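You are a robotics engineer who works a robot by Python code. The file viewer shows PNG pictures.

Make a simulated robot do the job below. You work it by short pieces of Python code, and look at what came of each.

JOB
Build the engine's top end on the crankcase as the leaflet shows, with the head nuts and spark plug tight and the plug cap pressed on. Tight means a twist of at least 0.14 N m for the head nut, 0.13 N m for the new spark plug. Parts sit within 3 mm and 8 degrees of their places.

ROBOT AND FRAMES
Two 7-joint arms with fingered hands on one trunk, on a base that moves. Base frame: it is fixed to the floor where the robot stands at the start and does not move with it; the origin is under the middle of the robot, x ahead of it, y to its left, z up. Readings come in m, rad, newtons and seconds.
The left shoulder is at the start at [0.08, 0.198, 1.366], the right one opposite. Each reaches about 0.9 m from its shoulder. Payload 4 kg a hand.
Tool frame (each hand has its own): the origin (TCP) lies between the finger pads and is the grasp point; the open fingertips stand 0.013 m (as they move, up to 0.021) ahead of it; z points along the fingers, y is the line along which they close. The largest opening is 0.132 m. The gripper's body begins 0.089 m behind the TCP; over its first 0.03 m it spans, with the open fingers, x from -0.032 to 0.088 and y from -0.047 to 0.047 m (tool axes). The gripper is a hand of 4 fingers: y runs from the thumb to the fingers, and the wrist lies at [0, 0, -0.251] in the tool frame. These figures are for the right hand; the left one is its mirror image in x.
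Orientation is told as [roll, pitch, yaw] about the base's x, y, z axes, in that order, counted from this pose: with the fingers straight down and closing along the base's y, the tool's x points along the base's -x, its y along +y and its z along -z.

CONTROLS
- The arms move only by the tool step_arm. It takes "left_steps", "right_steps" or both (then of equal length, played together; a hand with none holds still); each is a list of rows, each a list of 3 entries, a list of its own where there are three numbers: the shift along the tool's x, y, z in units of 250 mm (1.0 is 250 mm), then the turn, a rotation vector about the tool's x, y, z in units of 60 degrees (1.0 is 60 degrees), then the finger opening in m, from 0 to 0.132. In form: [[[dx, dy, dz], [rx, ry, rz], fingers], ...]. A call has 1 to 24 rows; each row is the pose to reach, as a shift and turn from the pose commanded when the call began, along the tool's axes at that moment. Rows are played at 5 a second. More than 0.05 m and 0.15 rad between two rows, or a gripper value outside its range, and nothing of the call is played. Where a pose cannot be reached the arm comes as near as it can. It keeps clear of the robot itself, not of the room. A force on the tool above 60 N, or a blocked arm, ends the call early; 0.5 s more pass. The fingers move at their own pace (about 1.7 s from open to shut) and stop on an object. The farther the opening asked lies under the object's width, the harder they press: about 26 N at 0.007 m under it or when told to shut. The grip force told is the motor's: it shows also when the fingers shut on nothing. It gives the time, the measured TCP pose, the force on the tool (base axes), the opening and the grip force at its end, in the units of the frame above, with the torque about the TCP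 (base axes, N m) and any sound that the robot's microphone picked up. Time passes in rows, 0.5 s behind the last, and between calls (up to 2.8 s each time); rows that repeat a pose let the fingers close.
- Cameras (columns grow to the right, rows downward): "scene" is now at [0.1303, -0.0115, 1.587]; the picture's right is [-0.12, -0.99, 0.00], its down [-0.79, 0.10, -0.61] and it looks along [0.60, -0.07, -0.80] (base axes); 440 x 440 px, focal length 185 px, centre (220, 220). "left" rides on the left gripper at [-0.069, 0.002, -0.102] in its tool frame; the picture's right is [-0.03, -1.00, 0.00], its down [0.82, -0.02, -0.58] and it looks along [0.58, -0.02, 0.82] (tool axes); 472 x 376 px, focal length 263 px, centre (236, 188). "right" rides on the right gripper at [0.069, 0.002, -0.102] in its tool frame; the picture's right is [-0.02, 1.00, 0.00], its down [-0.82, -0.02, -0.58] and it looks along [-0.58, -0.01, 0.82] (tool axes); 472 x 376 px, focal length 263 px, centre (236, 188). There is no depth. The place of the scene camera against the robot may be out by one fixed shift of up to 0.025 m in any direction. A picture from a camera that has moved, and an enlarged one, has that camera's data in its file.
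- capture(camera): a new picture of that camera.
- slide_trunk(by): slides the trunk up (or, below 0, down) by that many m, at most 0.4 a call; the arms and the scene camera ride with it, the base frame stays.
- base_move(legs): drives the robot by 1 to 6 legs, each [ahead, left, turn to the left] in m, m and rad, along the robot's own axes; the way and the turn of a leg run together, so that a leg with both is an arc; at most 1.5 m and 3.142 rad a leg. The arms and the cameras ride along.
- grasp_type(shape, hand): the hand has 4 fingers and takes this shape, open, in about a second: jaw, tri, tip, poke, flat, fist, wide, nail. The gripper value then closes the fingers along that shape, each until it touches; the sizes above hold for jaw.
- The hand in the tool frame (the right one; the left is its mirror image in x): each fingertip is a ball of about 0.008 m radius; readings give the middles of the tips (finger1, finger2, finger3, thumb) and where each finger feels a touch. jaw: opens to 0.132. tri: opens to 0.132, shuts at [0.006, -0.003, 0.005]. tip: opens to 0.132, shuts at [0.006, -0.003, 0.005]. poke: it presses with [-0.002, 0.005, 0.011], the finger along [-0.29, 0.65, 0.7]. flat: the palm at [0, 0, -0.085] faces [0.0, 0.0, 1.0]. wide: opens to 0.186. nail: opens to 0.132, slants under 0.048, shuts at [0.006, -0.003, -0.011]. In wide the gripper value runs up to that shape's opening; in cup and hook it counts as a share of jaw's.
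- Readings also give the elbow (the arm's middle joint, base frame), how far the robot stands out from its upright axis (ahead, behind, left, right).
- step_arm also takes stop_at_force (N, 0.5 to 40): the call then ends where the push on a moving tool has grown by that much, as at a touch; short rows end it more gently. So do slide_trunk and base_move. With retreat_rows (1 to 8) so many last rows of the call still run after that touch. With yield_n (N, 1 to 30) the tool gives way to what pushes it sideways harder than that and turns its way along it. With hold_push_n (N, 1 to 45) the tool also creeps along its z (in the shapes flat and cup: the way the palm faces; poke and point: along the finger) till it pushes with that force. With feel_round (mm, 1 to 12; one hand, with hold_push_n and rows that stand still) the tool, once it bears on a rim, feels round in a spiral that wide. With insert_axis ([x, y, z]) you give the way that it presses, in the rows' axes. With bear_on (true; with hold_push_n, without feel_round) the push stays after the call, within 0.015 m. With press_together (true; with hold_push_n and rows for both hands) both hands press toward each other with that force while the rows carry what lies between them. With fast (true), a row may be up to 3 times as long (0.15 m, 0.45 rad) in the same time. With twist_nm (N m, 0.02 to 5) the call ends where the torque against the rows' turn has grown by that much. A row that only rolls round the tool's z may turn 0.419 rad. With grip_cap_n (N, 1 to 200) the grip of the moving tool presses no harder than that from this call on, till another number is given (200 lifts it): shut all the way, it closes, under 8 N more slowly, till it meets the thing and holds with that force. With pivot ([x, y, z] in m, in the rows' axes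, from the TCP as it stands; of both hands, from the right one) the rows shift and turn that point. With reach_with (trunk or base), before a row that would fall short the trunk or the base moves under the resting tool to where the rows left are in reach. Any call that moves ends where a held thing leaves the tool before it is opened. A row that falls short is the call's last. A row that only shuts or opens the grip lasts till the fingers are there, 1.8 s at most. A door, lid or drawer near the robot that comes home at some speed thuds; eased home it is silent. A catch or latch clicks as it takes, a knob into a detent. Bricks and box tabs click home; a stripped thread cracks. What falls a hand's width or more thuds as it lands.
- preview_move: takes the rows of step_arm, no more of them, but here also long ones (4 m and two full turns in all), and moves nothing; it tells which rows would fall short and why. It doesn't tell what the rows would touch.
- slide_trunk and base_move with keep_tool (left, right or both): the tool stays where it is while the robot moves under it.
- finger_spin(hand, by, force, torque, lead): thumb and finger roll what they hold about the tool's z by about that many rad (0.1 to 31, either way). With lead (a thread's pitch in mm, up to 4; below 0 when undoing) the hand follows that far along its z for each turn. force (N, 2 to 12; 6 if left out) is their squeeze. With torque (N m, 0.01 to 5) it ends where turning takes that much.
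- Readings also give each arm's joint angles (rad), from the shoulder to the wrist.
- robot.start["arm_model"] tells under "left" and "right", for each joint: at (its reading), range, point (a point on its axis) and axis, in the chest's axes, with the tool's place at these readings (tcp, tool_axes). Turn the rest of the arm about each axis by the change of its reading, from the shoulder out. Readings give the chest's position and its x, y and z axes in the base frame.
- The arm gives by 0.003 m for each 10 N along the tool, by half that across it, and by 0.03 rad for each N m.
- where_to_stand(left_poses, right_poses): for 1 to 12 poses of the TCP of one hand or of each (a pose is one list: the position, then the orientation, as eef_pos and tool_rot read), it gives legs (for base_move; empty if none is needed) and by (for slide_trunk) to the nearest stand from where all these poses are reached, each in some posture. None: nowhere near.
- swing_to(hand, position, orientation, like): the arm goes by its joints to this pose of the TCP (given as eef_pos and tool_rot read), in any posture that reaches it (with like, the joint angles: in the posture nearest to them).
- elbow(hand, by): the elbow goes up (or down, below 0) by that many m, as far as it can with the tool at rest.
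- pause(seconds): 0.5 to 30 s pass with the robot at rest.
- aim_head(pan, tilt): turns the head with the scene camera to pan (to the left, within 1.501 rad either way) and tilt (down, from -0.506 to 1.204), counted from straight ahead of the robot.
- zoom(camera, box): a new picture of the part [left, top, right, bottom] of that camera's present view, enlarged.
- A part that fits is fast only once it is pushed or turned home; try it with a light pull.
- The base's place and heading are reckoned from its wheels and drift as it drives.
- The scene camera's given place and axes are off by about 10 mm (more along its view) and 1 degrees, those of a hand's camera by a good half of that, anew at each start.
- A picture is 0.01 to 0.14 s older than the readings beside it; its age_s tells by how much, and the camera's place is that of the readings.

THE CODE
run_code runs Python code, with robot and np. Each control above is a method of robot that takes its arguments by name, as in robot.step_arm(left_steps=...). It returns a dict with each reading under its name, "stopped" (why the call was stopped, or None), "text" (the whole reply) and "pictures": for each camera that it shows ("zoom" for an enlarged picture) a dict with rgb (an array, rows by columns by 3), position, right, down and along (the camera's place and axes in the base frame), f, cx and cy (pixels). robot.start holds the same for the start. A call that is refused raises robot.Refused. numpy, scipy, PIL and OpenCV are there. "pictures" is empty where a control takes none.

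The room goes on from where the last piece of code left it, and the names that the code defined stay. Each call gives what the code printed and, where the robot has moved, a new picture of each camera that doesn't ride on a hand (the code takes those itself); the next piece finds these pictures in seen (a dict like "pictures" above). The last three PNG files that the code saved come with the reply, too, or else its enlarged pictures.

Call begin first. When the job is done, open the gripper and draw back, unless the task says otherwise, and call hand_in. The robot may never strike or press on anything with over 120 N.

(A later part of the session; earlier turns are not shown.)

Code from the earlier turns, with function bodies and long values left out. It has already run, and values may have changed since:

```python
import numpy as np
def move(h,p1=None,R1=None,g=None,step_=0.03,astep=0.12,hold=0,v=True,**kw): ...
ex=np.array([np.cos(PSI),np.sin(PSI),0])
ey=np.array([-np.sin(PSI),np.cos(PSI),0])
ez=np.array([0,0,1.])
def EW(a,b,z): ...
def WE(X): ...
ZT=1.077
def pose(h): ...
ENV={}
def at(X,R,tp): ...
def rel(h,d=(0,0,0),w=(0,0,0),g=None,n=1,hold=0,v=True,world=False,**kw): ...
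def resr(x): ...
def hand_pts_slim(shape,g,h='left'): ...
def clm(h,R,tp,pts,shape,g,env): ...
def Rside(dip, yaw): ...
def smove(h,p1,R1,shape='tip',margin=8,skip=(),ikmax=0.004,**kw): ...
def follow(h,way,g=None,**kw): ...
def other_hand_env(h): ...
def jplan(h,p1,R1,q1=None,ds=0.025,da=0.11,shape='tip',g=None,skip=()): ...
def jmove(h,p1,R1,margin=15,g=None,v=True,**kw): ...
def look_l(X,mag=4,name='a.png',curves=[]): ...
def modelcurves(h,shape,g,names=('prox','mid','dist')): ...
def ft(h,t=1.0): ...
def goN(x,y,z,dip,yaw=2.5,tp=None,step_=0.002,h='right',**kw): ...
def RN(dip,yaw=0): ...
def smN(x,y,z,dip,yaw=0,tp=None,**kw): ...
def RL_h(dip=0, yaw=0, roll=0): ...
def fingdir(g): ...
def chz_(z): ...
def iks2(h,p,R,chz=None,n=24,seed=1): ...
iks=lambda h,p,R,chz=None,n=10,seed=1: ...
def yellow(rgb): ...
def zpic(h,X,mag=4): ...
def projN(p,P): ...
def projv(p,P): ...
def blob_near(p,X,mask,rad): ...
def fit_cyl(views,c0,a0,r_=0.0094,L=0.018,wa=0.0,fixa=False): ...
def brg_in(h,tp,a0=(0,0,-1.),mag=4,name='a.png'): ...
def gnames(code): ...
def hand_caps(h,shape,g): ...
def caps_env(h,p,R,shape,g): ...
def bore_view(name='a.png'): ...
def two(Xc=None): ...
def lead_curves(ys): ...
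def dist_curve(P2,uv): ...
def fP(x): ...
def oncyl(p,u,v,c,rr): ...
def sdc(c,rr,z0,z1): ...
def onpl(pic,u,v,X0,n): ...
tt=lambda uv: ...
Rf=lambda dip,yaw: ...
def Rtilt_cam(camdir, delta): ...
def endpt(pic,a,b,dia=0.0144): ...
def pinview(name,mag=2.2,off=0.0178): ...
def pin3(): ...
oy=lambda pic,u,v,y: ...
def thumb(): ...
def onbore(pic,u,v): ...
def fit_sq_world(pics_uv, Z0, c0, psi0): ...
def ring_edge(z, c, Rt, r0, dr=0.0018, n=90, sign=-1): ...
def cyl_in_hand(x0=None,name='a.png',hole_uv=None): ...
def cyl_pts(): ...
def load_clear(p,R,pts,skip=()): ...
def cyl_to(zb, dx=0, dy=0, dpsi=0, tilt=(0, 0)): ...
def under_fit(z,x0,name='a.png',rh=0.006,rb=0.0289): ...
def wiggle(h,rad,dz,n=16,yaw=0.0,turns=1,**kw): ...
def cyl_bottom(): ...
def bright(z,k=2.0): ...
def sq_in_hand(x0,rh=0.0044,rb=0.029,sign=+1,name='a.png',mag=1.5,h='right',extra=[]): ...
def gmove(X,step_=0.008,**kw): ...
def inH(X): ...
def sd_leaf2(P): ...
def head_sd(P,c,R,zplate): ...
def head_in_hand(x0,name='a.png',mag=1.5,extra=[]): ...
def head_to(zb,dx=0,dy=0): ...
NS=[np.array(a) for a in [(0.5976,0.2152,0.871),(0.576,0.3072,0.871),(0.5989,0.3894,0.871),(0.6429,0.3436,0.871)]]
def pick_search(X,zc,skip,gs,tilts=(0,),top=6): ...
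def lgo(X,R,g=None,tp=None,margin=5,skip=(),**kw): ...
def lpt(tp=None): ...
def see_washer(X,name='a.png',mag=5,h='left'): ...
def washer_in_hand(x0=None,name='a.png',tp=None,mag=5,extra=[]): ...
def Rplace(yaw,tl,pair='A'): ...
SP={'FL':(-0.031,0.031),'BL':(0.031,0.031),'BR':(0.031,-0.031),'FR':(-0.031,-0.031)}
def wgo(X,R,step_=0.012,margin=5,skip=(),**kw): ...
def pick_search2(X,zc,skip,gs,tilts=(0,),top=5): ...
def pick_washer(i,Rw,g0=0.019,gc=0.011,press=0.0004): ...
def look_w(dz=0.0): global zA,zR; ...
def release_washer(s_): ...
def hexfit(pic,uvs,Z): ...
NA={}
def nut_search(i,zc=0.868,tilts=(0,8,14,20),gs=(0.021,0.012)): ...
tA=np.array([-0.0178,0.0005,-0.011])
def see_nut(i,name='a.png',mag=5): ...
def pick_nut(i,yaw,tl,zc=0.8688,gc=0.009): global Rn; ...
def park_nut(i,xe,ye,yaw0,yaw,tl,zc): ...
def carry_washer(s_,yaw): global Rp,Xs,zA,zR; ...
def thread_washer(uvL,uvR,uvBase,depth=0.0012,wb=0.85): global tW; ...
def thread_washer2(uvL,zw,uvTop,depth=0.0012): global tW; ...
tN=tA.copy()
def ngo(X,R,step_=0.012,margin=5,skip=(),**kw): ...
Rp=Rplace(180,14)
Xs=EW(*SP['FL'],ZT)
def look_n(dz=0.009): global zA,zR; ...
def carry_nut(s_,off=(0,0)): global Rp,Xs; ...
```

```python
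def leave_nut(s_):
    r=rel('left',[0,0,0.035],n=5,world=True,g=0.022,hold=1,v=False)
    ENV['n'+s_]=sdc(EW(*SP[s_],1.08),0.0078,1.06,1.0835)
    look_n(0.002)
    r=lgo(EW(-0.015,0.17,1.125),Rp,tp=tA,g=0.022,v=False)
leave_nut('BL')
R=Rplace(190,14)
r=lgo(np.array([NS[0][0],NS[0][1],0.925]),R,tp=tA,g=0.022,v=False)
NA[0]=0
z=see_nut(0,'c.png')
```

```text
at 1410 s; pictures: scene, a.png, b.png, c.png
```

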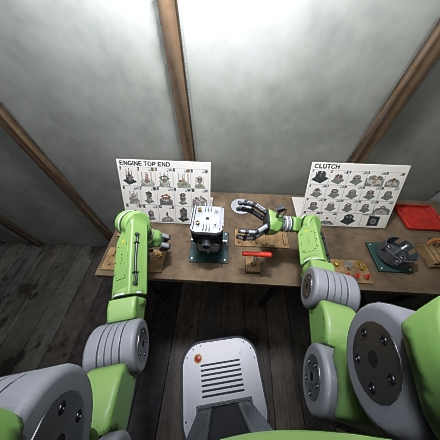

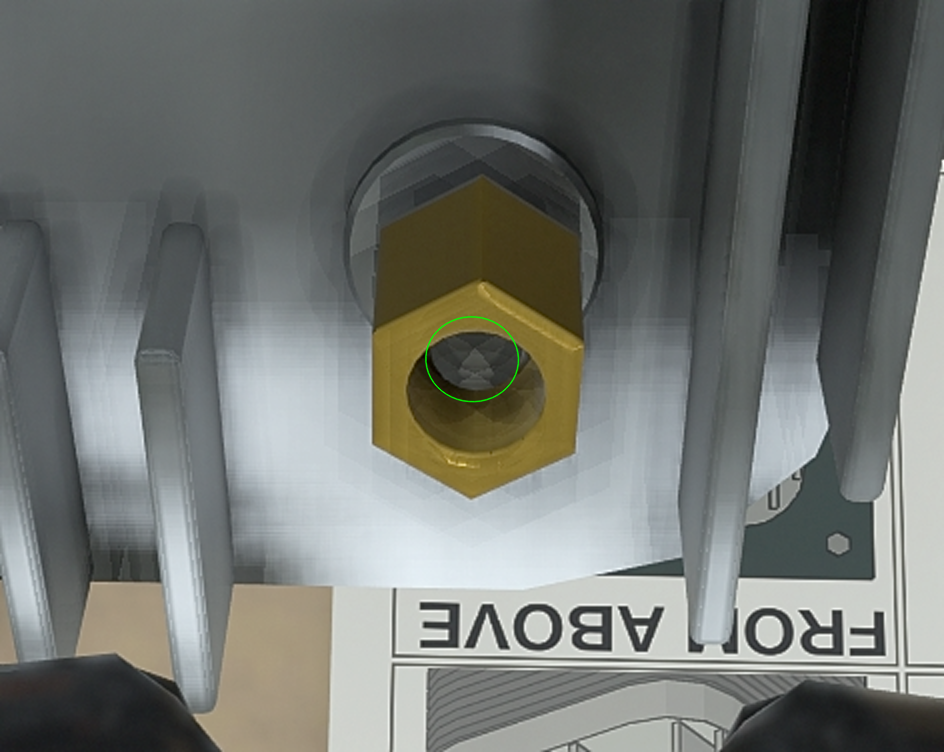

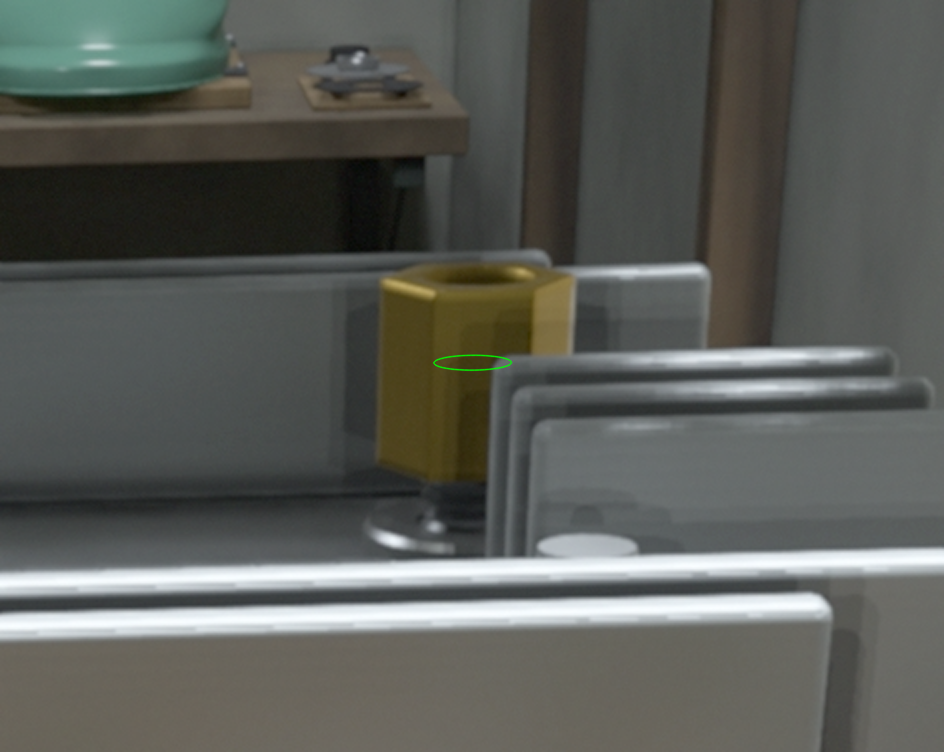

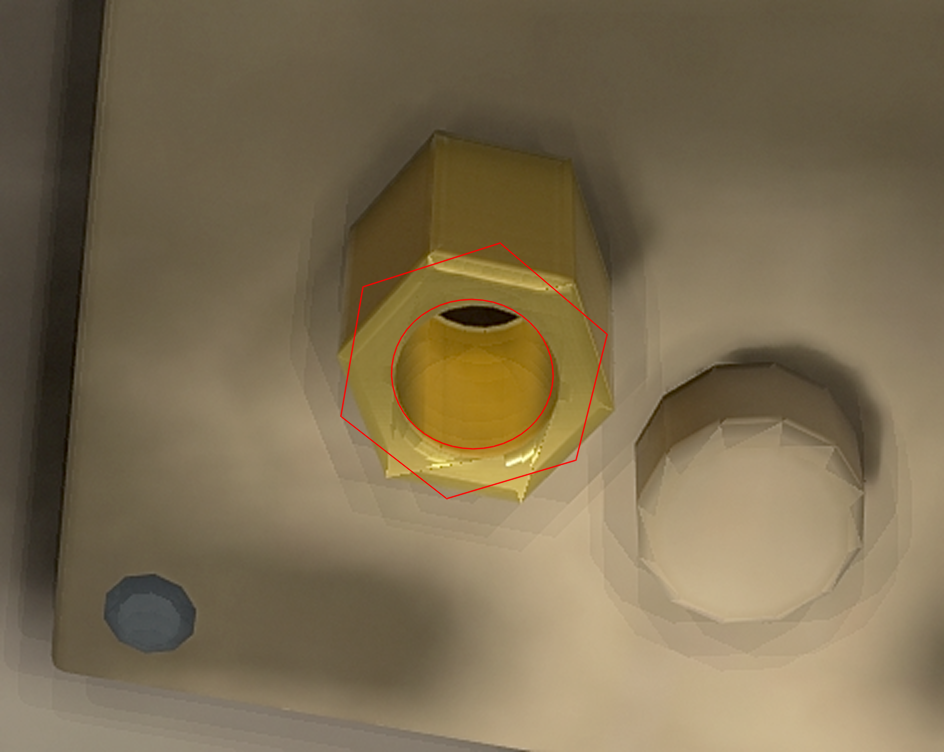

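```python
c,a=hexfit(z,[(431,255),(572,283),(613,408),(523,501),(387,477),(338,357)],0.871)
NS[0]=c;NA[0]=a
nut_search(0,zc=0.8688,gs=(0.022,0.009))
```

```text
centre [-0.0669  0.2123  0.871 ] R 0.0075 corner angle (E, deg) -29.9
   [(270.1, 0, 3.8, 'bigpeg'), (270.1, 8, 3.8, 'bigpeg'), (270.1, 14, 3.8, 'bigpeg'), (270.1, 20, 3.8, 'bigpeg')]
   [(330.1, 0, -3.7, 'bigpeg'), (330.1, 8, -3.7, 'bigpeg'), (330.1, 14, -3.7, 'bigpeg'), (330.1, 20, -3.7, 'bigpeg')]
   [(30.1, 0, -1.4, 'peg0'), (30.1, 8, 2.7, 'bigpeg'), (30.1, 14, 2.7, 'bigpeg'), (30.1, 20, 2.7, 'bigpeg')]
   [(90.1, 0, 3.8, 'bigpeg'), (90.1, 8, 3.8, 'bigpeg'), (90.1, 14, 3.8, 'bigpeg'), (90.1, 20, 3.8, 'bigpeg')]
   [(150.1, 0, -3.7, 'bigpeg'), (150.1, 8, -3.7, 'bigpeg'), (150.1, 14, -3.7, 'bigpeg'), (150.1, 20, -3.7, 'bigpeg')]
   [(210.1, 0, 2.7, 'bigpeg'), (210.1, 8, 2.7, 'bigpeg'), (210.1, 14, 2.7, 'bigpeg'), (210.1, 20, 2.7, 'bigpeg')]
at 1410 s; pictures: none, as the robot has not moved
```

```python
def pre_nut(i,yaw,tl,zc,dz=0.012):
    global Rn
    Rn=Rplace(yaw,tl);X=np.array([NS[i][0],NS[i][1],zc])
    r=lgo(X+ez*0.04,Rn,tp=tA,g=0.022,v=False)
    r=lgo(X+ez*dz,Rn,tp=tA,g=0.022,v=False,margin=1,skip=('n%d'%(i+1),),step_=0.01,hold=1)
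    return see_nut(i,'a.png')
z=pre_nut(0,270,14,0.8686,0.008)
```

```text
at 1414 s; pictures: scene, a.png
```

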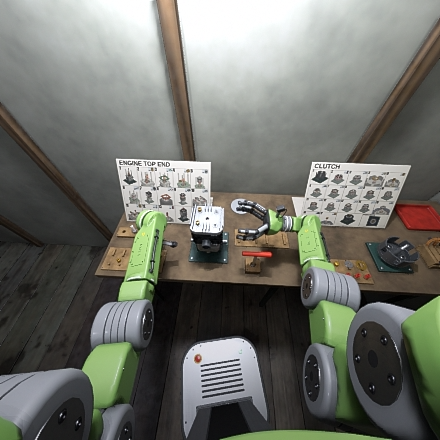

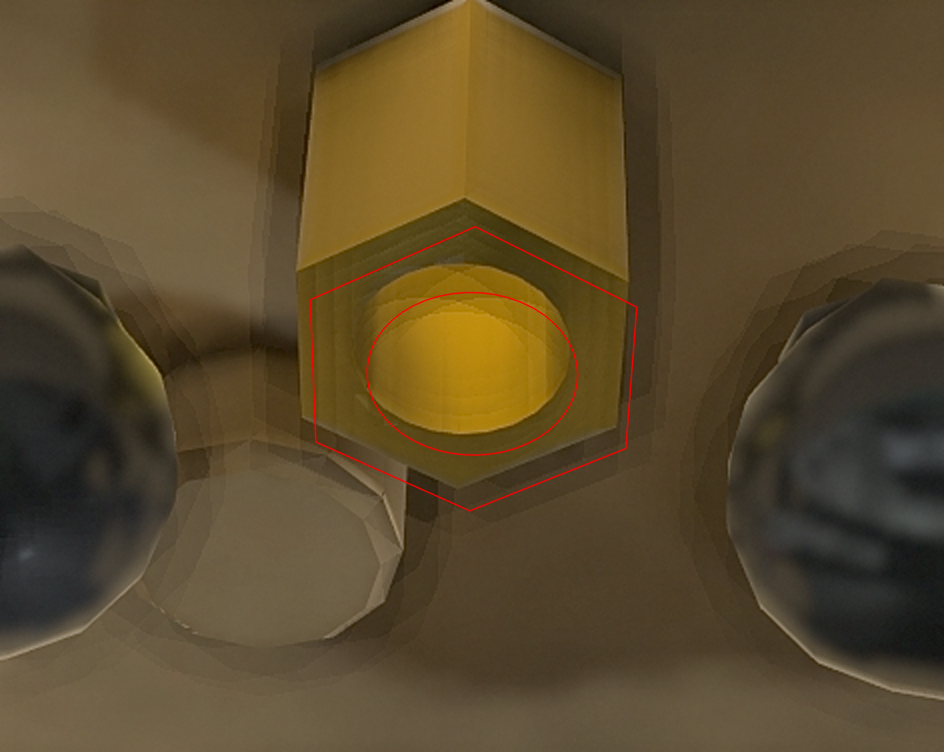

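```python
c,a=hexfit(z,[(465,198),(629,282),(616,427),(458,487),(303,418),(298,272)],0.871)
NS[0]=c
def fin_nut(i,zc,gc=0.0085):
    X=np.array([NS[i][0],NS[i][1],zc])
    r=move('left',at(X,Rn,tA),Rn,step_=0.002,hold=2,stop_at_force=2.5)
    see_nut(i,'c.png')
    r=rel('left',g=0.015,hold=2,grip_cap_n=5,v=False)
    r=rel('left',g=gc,hold=4,grip_cap_n=5);print(r['left_fingertips'])
    r=rel('left',[0,0,0.012],n=4,world=True,hold=2)
    NS[i]=NS[i]+ez*0.012;see_nut(i,'a.png')
fin_nut(0,0.8686)
```

```text
centre [-0.0664  0.211   0.871 ] R 0.0075 corner angle (E, deg) 29.6
left est [0.6013 0.234  0.8621] rpy [ 0.001  0.244 -1.76 ] F [-0.3, -0.5, -0.1] T [0.03, -0.04, 0.03] w 0.022 gf 0.0 q [-0.052, -0.237, 1.283, 0.464, 0.307, -1.773, 0.436]
  | left_mean force: [0.23, 0.23, 0.01]
  | right_mean force: [0.09, -0.06, -0.13]
  | stops so far: 3, the hardest at 115 N
left est [0.6011 0.2342 0.8621] rpy [ 0.003  0.244 -1.759] F [0.0, 0.2, 1.5] T [0.0, 0.01, -0.02] w 0.0084 gf 0.5 q [-0.052, -0.237, 1.285, 0.464, 0.307, -1.775, 0.438]
  | left_mean force: [0.12, -0.1, 0.16]
  | left_touch: [[-0.0188, 0.0059, -0.0114], -, -, [-0.0179, -0.0073, -0.0101]]
  | right_mean force: [0.07, 0.15, 0.1]
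  | stops so far: 3, the hardest at 115 N
[[-0.0181, 0.0134, -0.0106], [0.0176, 0.011, -0.0115], [0.0183, -0.0113, -0.0127], [-0.0174, -0.0131, -0.0112]]
left est [0.6012 0.2343 0.8741] rpy [ 0.003  0.244 -1.759] F [0.1, 0.2, 0.2] T [0.0, 0.0, 0.01] w 0.0092 gf 3.2 q [-0.052, -0.253, 1.319, 0.469, 0.325, -1.808, 0.447]
  | left_mean force: [0.03, -0.13, -0.18]
  | left_touch: [[-0.0179, 0.0064, -0.0114], -, -, [-0.0177, -0.008, -0.0117]]
  | right_mean force: [0.34, -0.18, -0.09]
  | stops so far: 3, the hardest at 115 N
at 1421 s; pictures: scene, c.png, a.png
```

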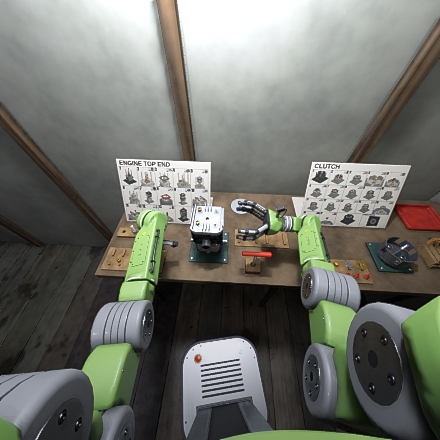

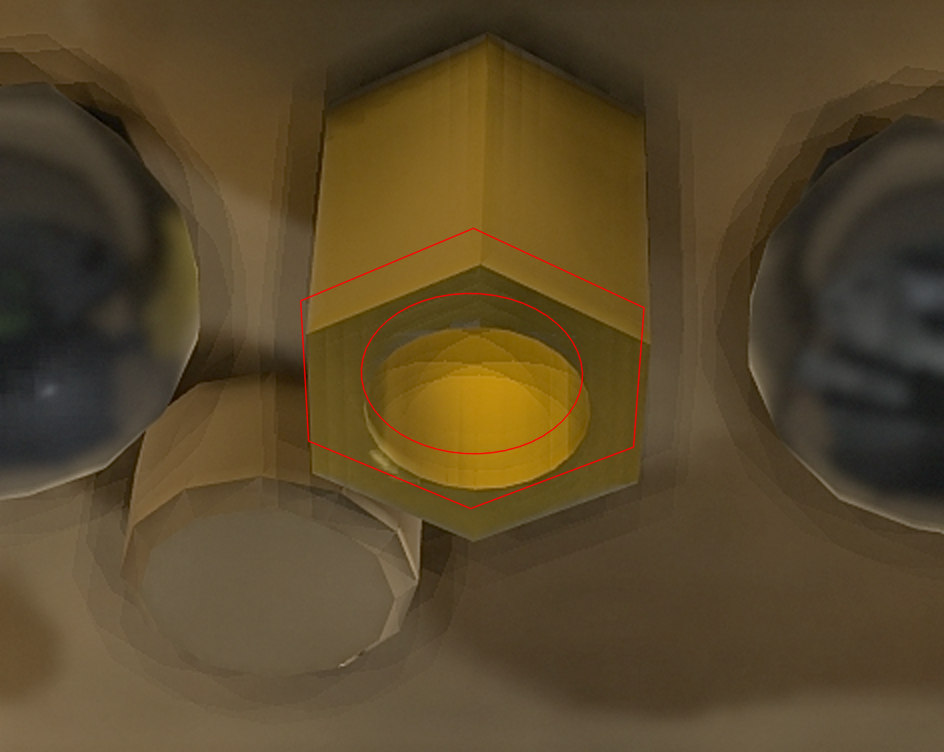

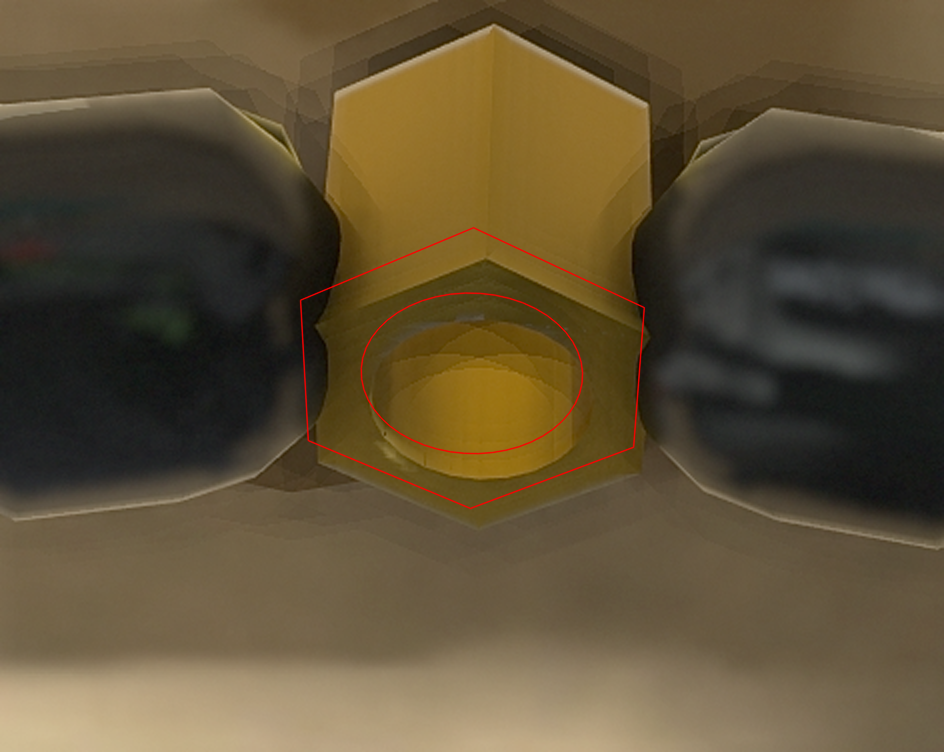

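```python
del ENV['n1']
carry_nut('BR',(-0.0015,0))
```

```text
[-0.0664  0.2115  0.9253] 0.0086 2.3 [[-0.0173, 0.0057, -0.0116], None, None, [-0.0176, -0.0075, -0.0107]] [-0.4, 0.2, -0.2]
[-0.0153  0.17    0.9488] 0.0087 0.7 [[-0.0182, 0.006, -0.0103], None, None, [-0.0177, -0.0065, -0.0098]] [-0.4, 0.8, -0.7]
[-0.0153  0.168   1.1258] 0.0087 1.5 [[-0.0183, 0.0059, -0.0105], None, None, [-0.0176, -0.0072, -0.0098]] [-0.2, -0.5, -0.4]
[ 0.0302 -0.0307  1.1252] 0.0087 1.1 [[-0.0183, 0.0063, -0.0099], None, None, [-0.0178, -0.0068, -0.0102]] [0.0, 1.3, 0.7]
[ 0.0287 -0.0313  1.0949] 0.0087 1.0 [[-0.0185, 0.0063, -0.0097], None, None, [-0.0186, -0.007, -0.0095]] [-1.0, -0.6, -0.3]
at 1436 s; pictures: scene, a.png, b.png
```

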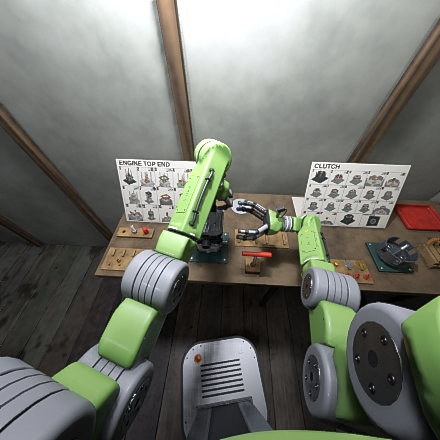

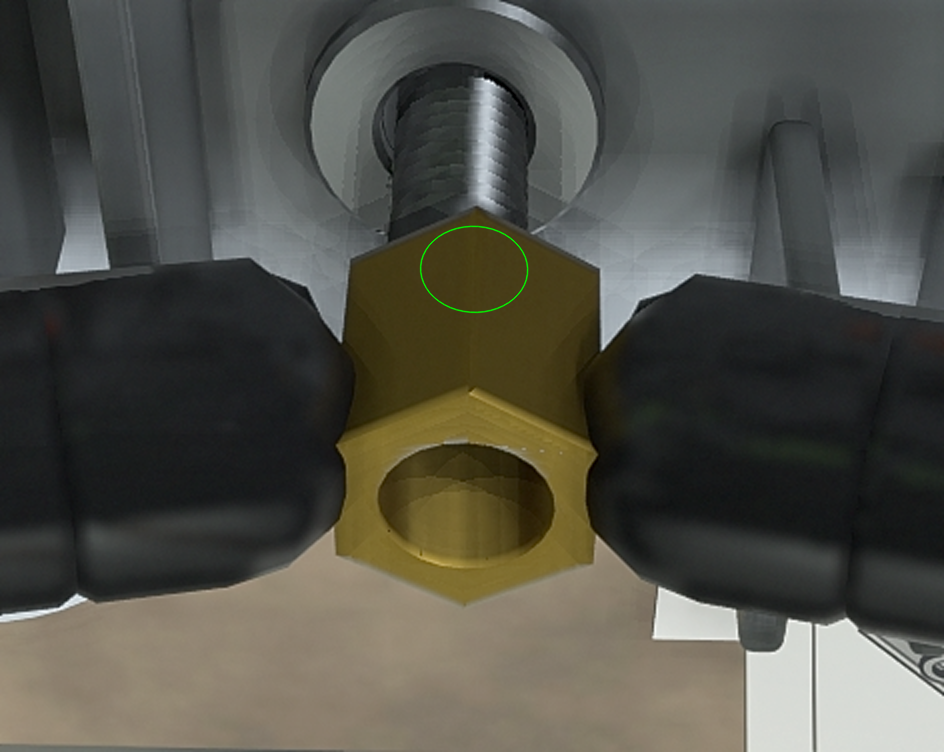

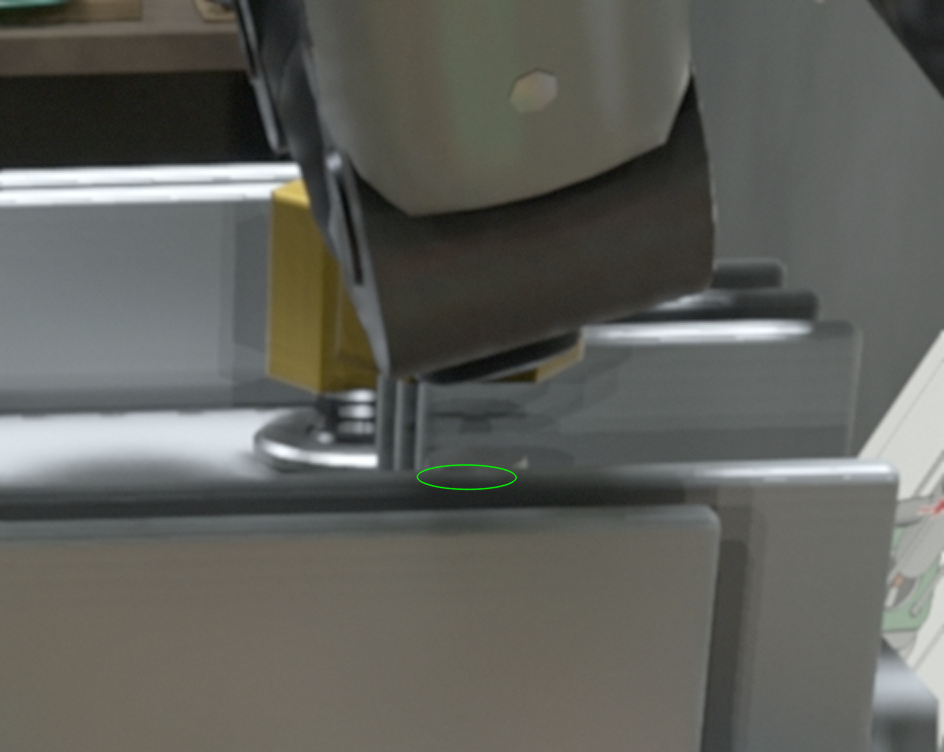

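```python
r=rel('left',-ey*0.0008+ex*0.0007-ez*0.003,n=5,world=True,hold=2,stop_at_force=2.5)
print(WE(lpt(tN)))
look_n(0.008)
```

```text
left est [ 0.6664 -0.0456  1.0859] rpy [0.003 0.246 2.952] F [-0.3, 0.0, -0.3] T [-0.02, 0.02, -0.04] w 0.0087 gf 1.3 q [-0.476, 0.202, 1.403, 0.335, 0.648, -2.096, -0.585]
  | left_mean force: [0.09, -0.16, -0.31]
  | left_touch: [[-0.0175, 0.0062, -0.0102], -, -, [-0.0175, -0.0068, -0.0102]]
  | right_mean force: [0.21, -0.31, -0.26]
  | stops so far: 3, the hardest at 115 N
[ 0.0297 -0.0317  1.0922]
at 1438 s; pictures: scene, a.png, b.png
```

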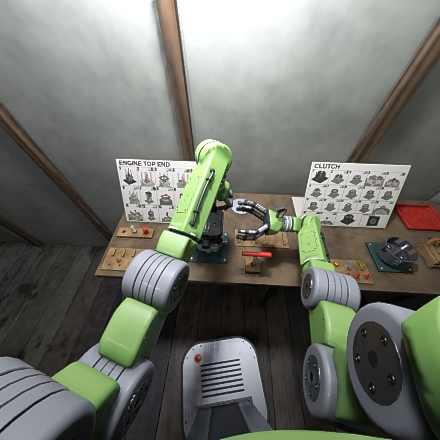

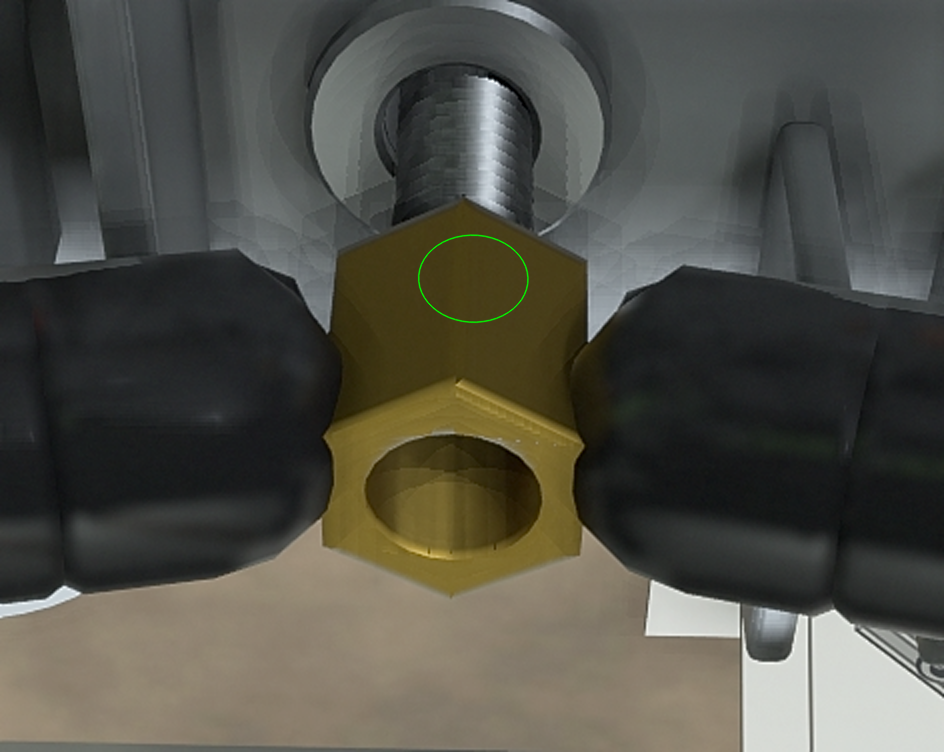

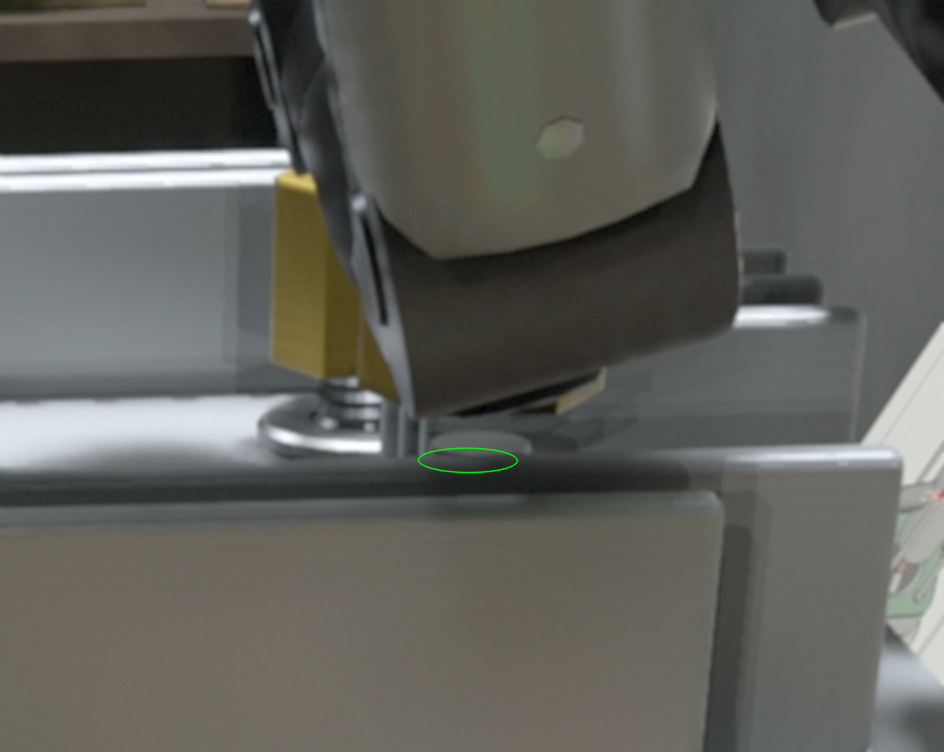

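```python
r=rel('left',-ez*0.0036,n=6,world=True,hold=3,stop_at_force=2.5)
print(WE(lpt(tN)))
look_n(0.006)
```

```text
left est [ 0.6661 -0.0457  1.0828] rpy [0.003 0.247 2.951] F [-1.4, -0.3, -0.1] T [0.01, 0.01, -0.02] w 0.0084 gf 0.4 q [-0.476, 0.195, 1.4, 0.339, 0.642, -2.087, -0.588]
  | left_mean force: [-0.35, 0.13, 0.12]
  | left_touch: [[-0.0171, 0.0064, -0.004], -, -, [-0.0181, -0.007, -0.0042]]
  | right_mean force: [-0.21, -0.22, -0.25]
  | stops so far: 3, the hardest at 115 N
[ 0.0294 -0.0318  1.0891]
at 1440 s; pictures: scene, a.png, b.png
```

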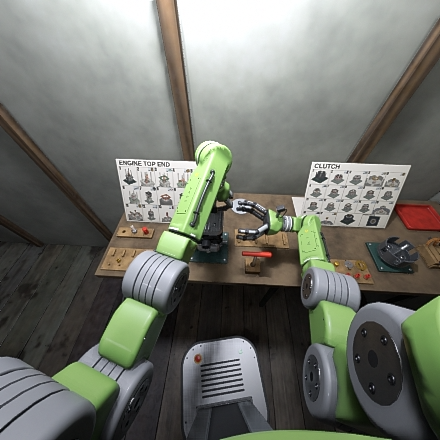

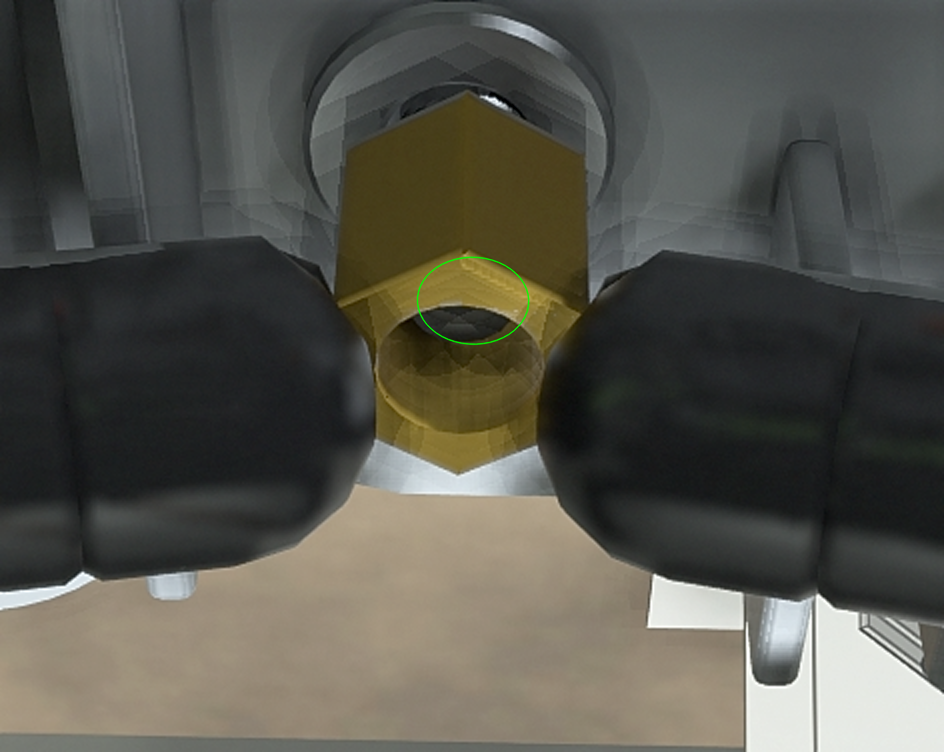

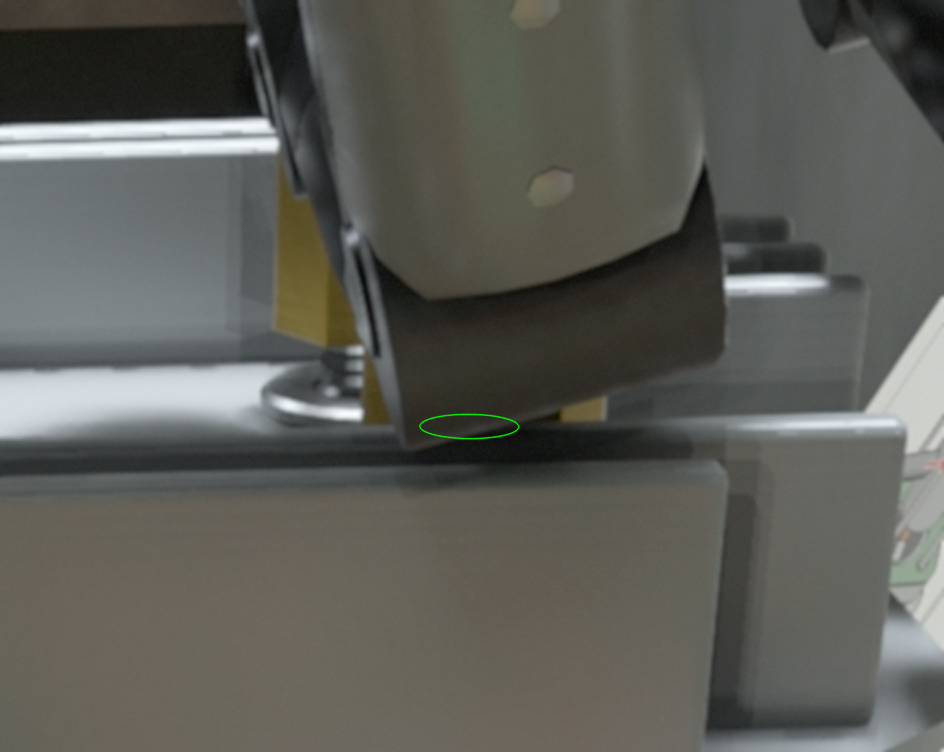

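```python
leave_nut('BR')
R=Rplace(190,14)
r=lgo(EW(-0.06,0.30,1.0),R,tp=tA,g=0.022,v=False)
r=lgo(np.array([NS[2][0],NS[2][1],0.925]),R,tp=tA,g=0.022,v=False,hold=1)
NA[2]=-30
z=see_nut(2,'c.png')
```

```text
at 1447 s; pictures: scene, a.png, b.png, c.png
```

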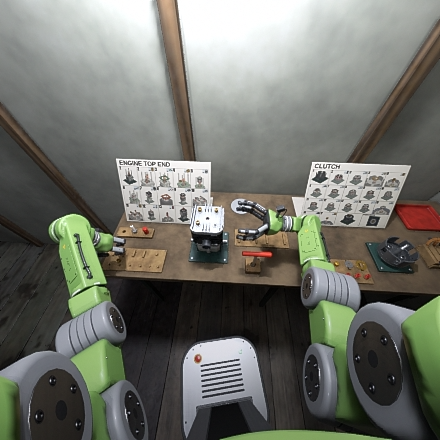

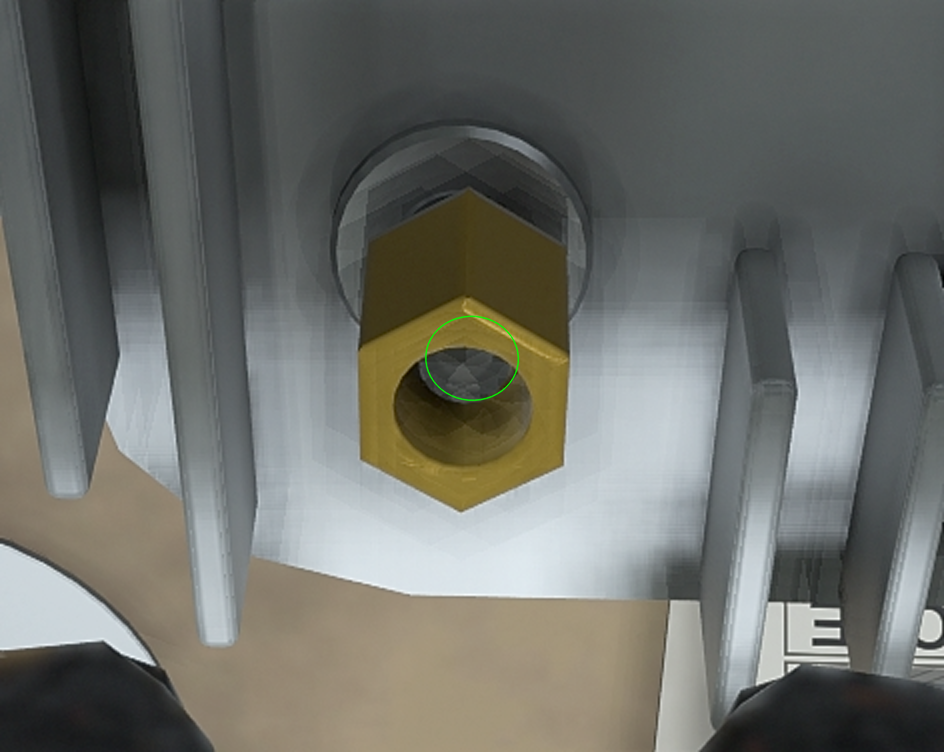

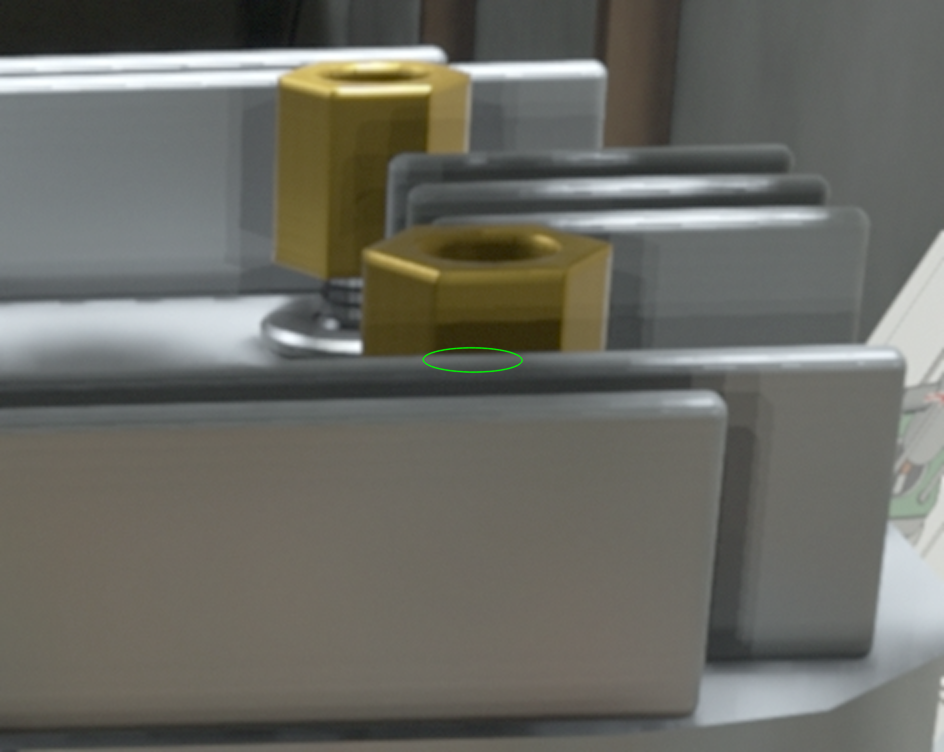

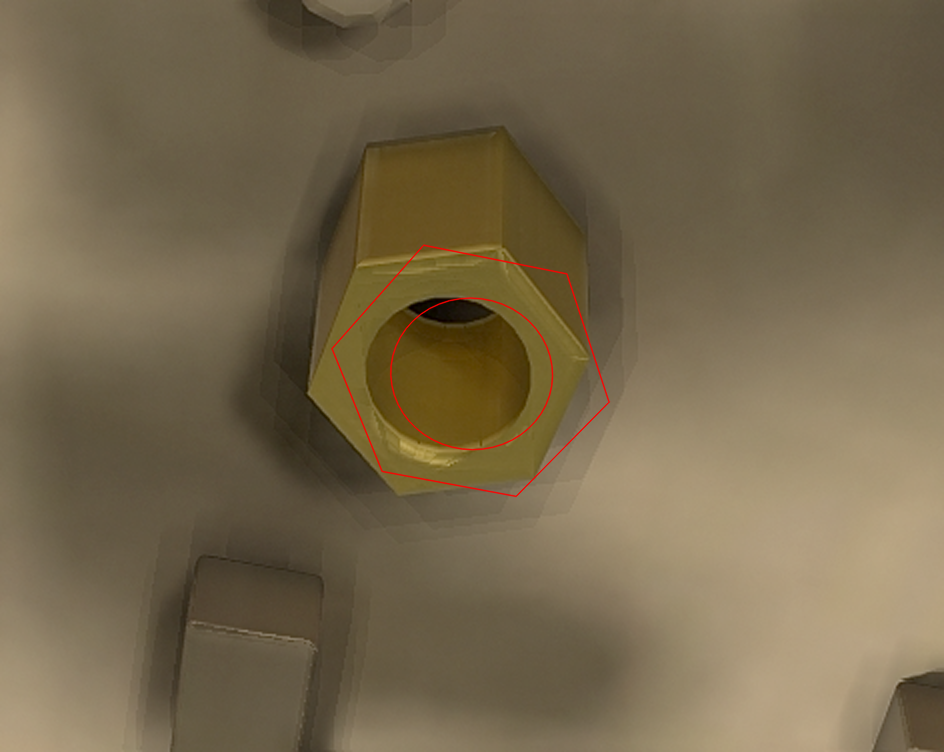

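```python
c,a=hexfit(z,[(502,246),(590,358),(535,476),(399,495),(308,391),(357,264)],0.871)
NS[2]=c;NA[2]=a
nut_search(2,zc=0.8688,gs=(0.022,0.009))
```

```text
centre [-0.0987  0.382   0.871 ] R 0.0076 corner angle (E, deg) -10.9
   [(289.1, 0, -2.4, 'peg4'), (289.1, 8, -2.4, 'peg4'), (289.1, 14, -2.4, 'peg4'), (289.1, 20, -2.4, 'peg4')]
   [(349.1, 0, 4.0, 'peg4'), (349.1, 8, 4.0, 'peg4'), (349.1, 14, 4.0, 'peg4'), (349.1, 20, 4.0, 'peg4')]
   [(49.1, 0, -0.3, 'rail2'), (49.1, 8, -0.4, 'rail2'), (49.1, 14, -0.5, 'rail2'), (49.1, 20, -0.6, 'rail2')]
   [(109.1, 0, -2.4, 'peg4'), (109.1, 8, -2.4, 'peg4'), (109.1, 14, -2.4, 'peg4'), (109.1, 20, -2.4, 'peg4')]
   [(169.1, 0, 0.6, 'rail2'), (169.1, 8, 3.7, 'rail2'), (169.1, 14, 4.0, 'peg4'), (169.1, 20, 3.9, 'peg4')]
   [(229.1, 0, -0.3, 'rail2'), (229.1, 8, -0.2, 'rail2'), (229.1, 14, -0.1, 'rail2'), (229.1, 20, -0.0, 'rail2')]
at 1447 s; pictures: none, as the robot has not moved
```

```python
z=pre_nut(2,169.1,14,0.8686,0.008)
fin_nut(2,0.8686)
```

```text
left est [0.6177 0.3814 0.8625] rpy [-0.     0.244  2.76 ] F [-0.2, -0.3, -0.9] T [0.01, -0.02, -0.06] w 0.0205 gf 0.2 q [0.48, -0.082, 1.033, 0.623, 0.703, -1.698, -1.93]
  | left_mean force: [-0.18, 0.17, 0.03]
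  | right_mean force: [0.37, 0.12, -0.44]
  | stops so far: 3, the hardest at 115 N
left est [0.6178 0.3815 0.8628] rpy [-0.     0.243  2.758] F [0.1, -0.7, 1.7] T [0.0, 0.01, -0.02] w 0.0085 gf 0.6 q [0.48, -0.084, 1.035, 0.623, 0.703, -1.7, -1.93]
  | left_mean force: [0.05, -0.07, 0.15]
  | left_touch: [[-0.0172, 0.0074, -0.0114], -, -, [-0.0184, -0.0066, -0.011]]
  | right_mean force: [-0.13, -0.1, 0.15]
  | stops so far: 3, the hardest at 115 N
[[-0.0179, 0.0124, -0.011], [0.0185, 0.0123, -0.0122], [0.0178, -0.0116, -0.0123], [-0.0177, -0.0128, -0.0104]]
left est [0.6176 0.3814 0.8745] rpy [-0.     0.243  2.758] F [0.1, 0.3, -0.8] T [0.01, -0.02, 0.03] w 0.0088 gf 1.0 q [0.48, -0.099, 1.068, 0.632, 0.717, -1.733, -1.909]
  | left_mean force: [-0.12, -0.1, -0.22]
  | left_touch: [[-0.0182, 0.0062, -0.0104], -, -, [-0.0173, -0.0059, -0.0098]]
  | right_mean force: [-0.2, 0.16, -0.13]
  | stops so far: 3, the hardest at 115 N
at 1456 s; pictures: scene, c.png, a.png
```

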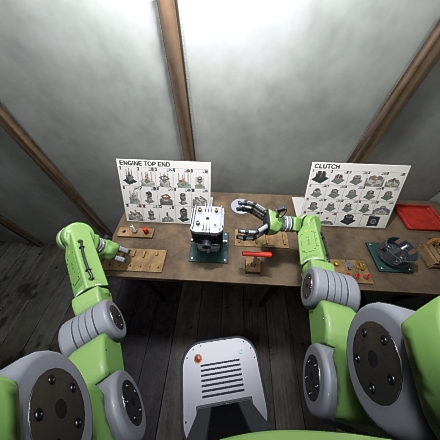

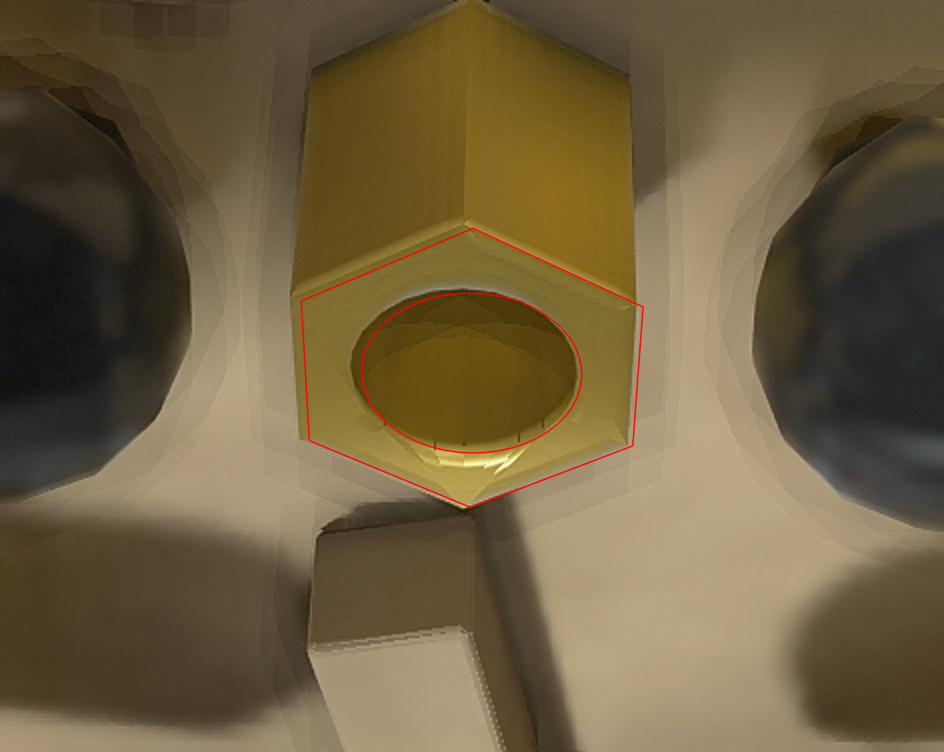

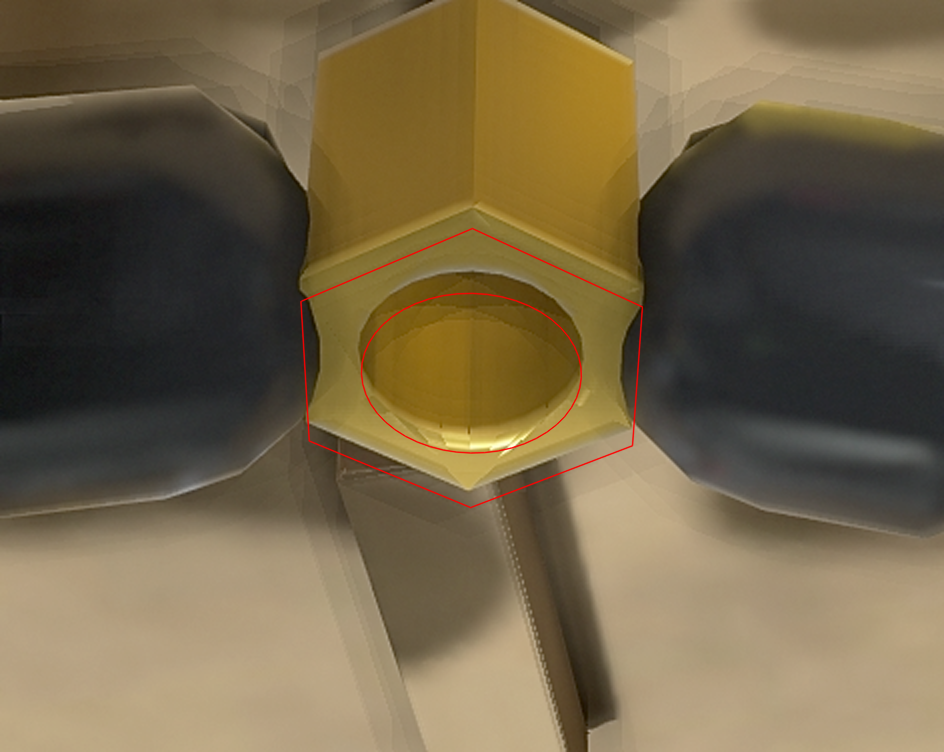

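```python
del ENV['n3']
carry_nut('FR',(0.0005,-0.0005))
```

```text
[-0.099   0.3823  0.9256] 0.0088 1.1 [[-0.0181, 0.0074, -0.0108], None, None, [-0.0181, -0.0058, -0.0096]] [0.4, 0.0, -0.5]
[-0.0138  0.169   0.9498] 0.0086 1.3 [[-0.0178, 0.0078, -0.0111], None, None, [-0.0183, -0.0057, -0.0098]] [-0.9, -1.1, -0.4]
[-0.0159  0.1697  1.1252] 0.0086 1.0 [[-0.0184, 0.0071, -0.0113], None, None, [-0.0175, -0.0067, -0.0103]] [-0.1, 0.3, -0.5]
[-0.0297 -0.0322  1.1248] 0.0086 1.2 [[-0.0182, 0.0075, -0.0112], None, None, [-0.018, -0.007, -0.0103]] [0.2, -0.3, 0.0]
[-0.031  -0.0311  1.0941] 0.0086 1.3 [[-0.0183, 0.0071, -0.0101], None, None, [-0.0181, -0.0067, -0.0105]] [0.6, -0.1, 0.2]
at 1470 s; pictures: scene, a.png, b.png
```

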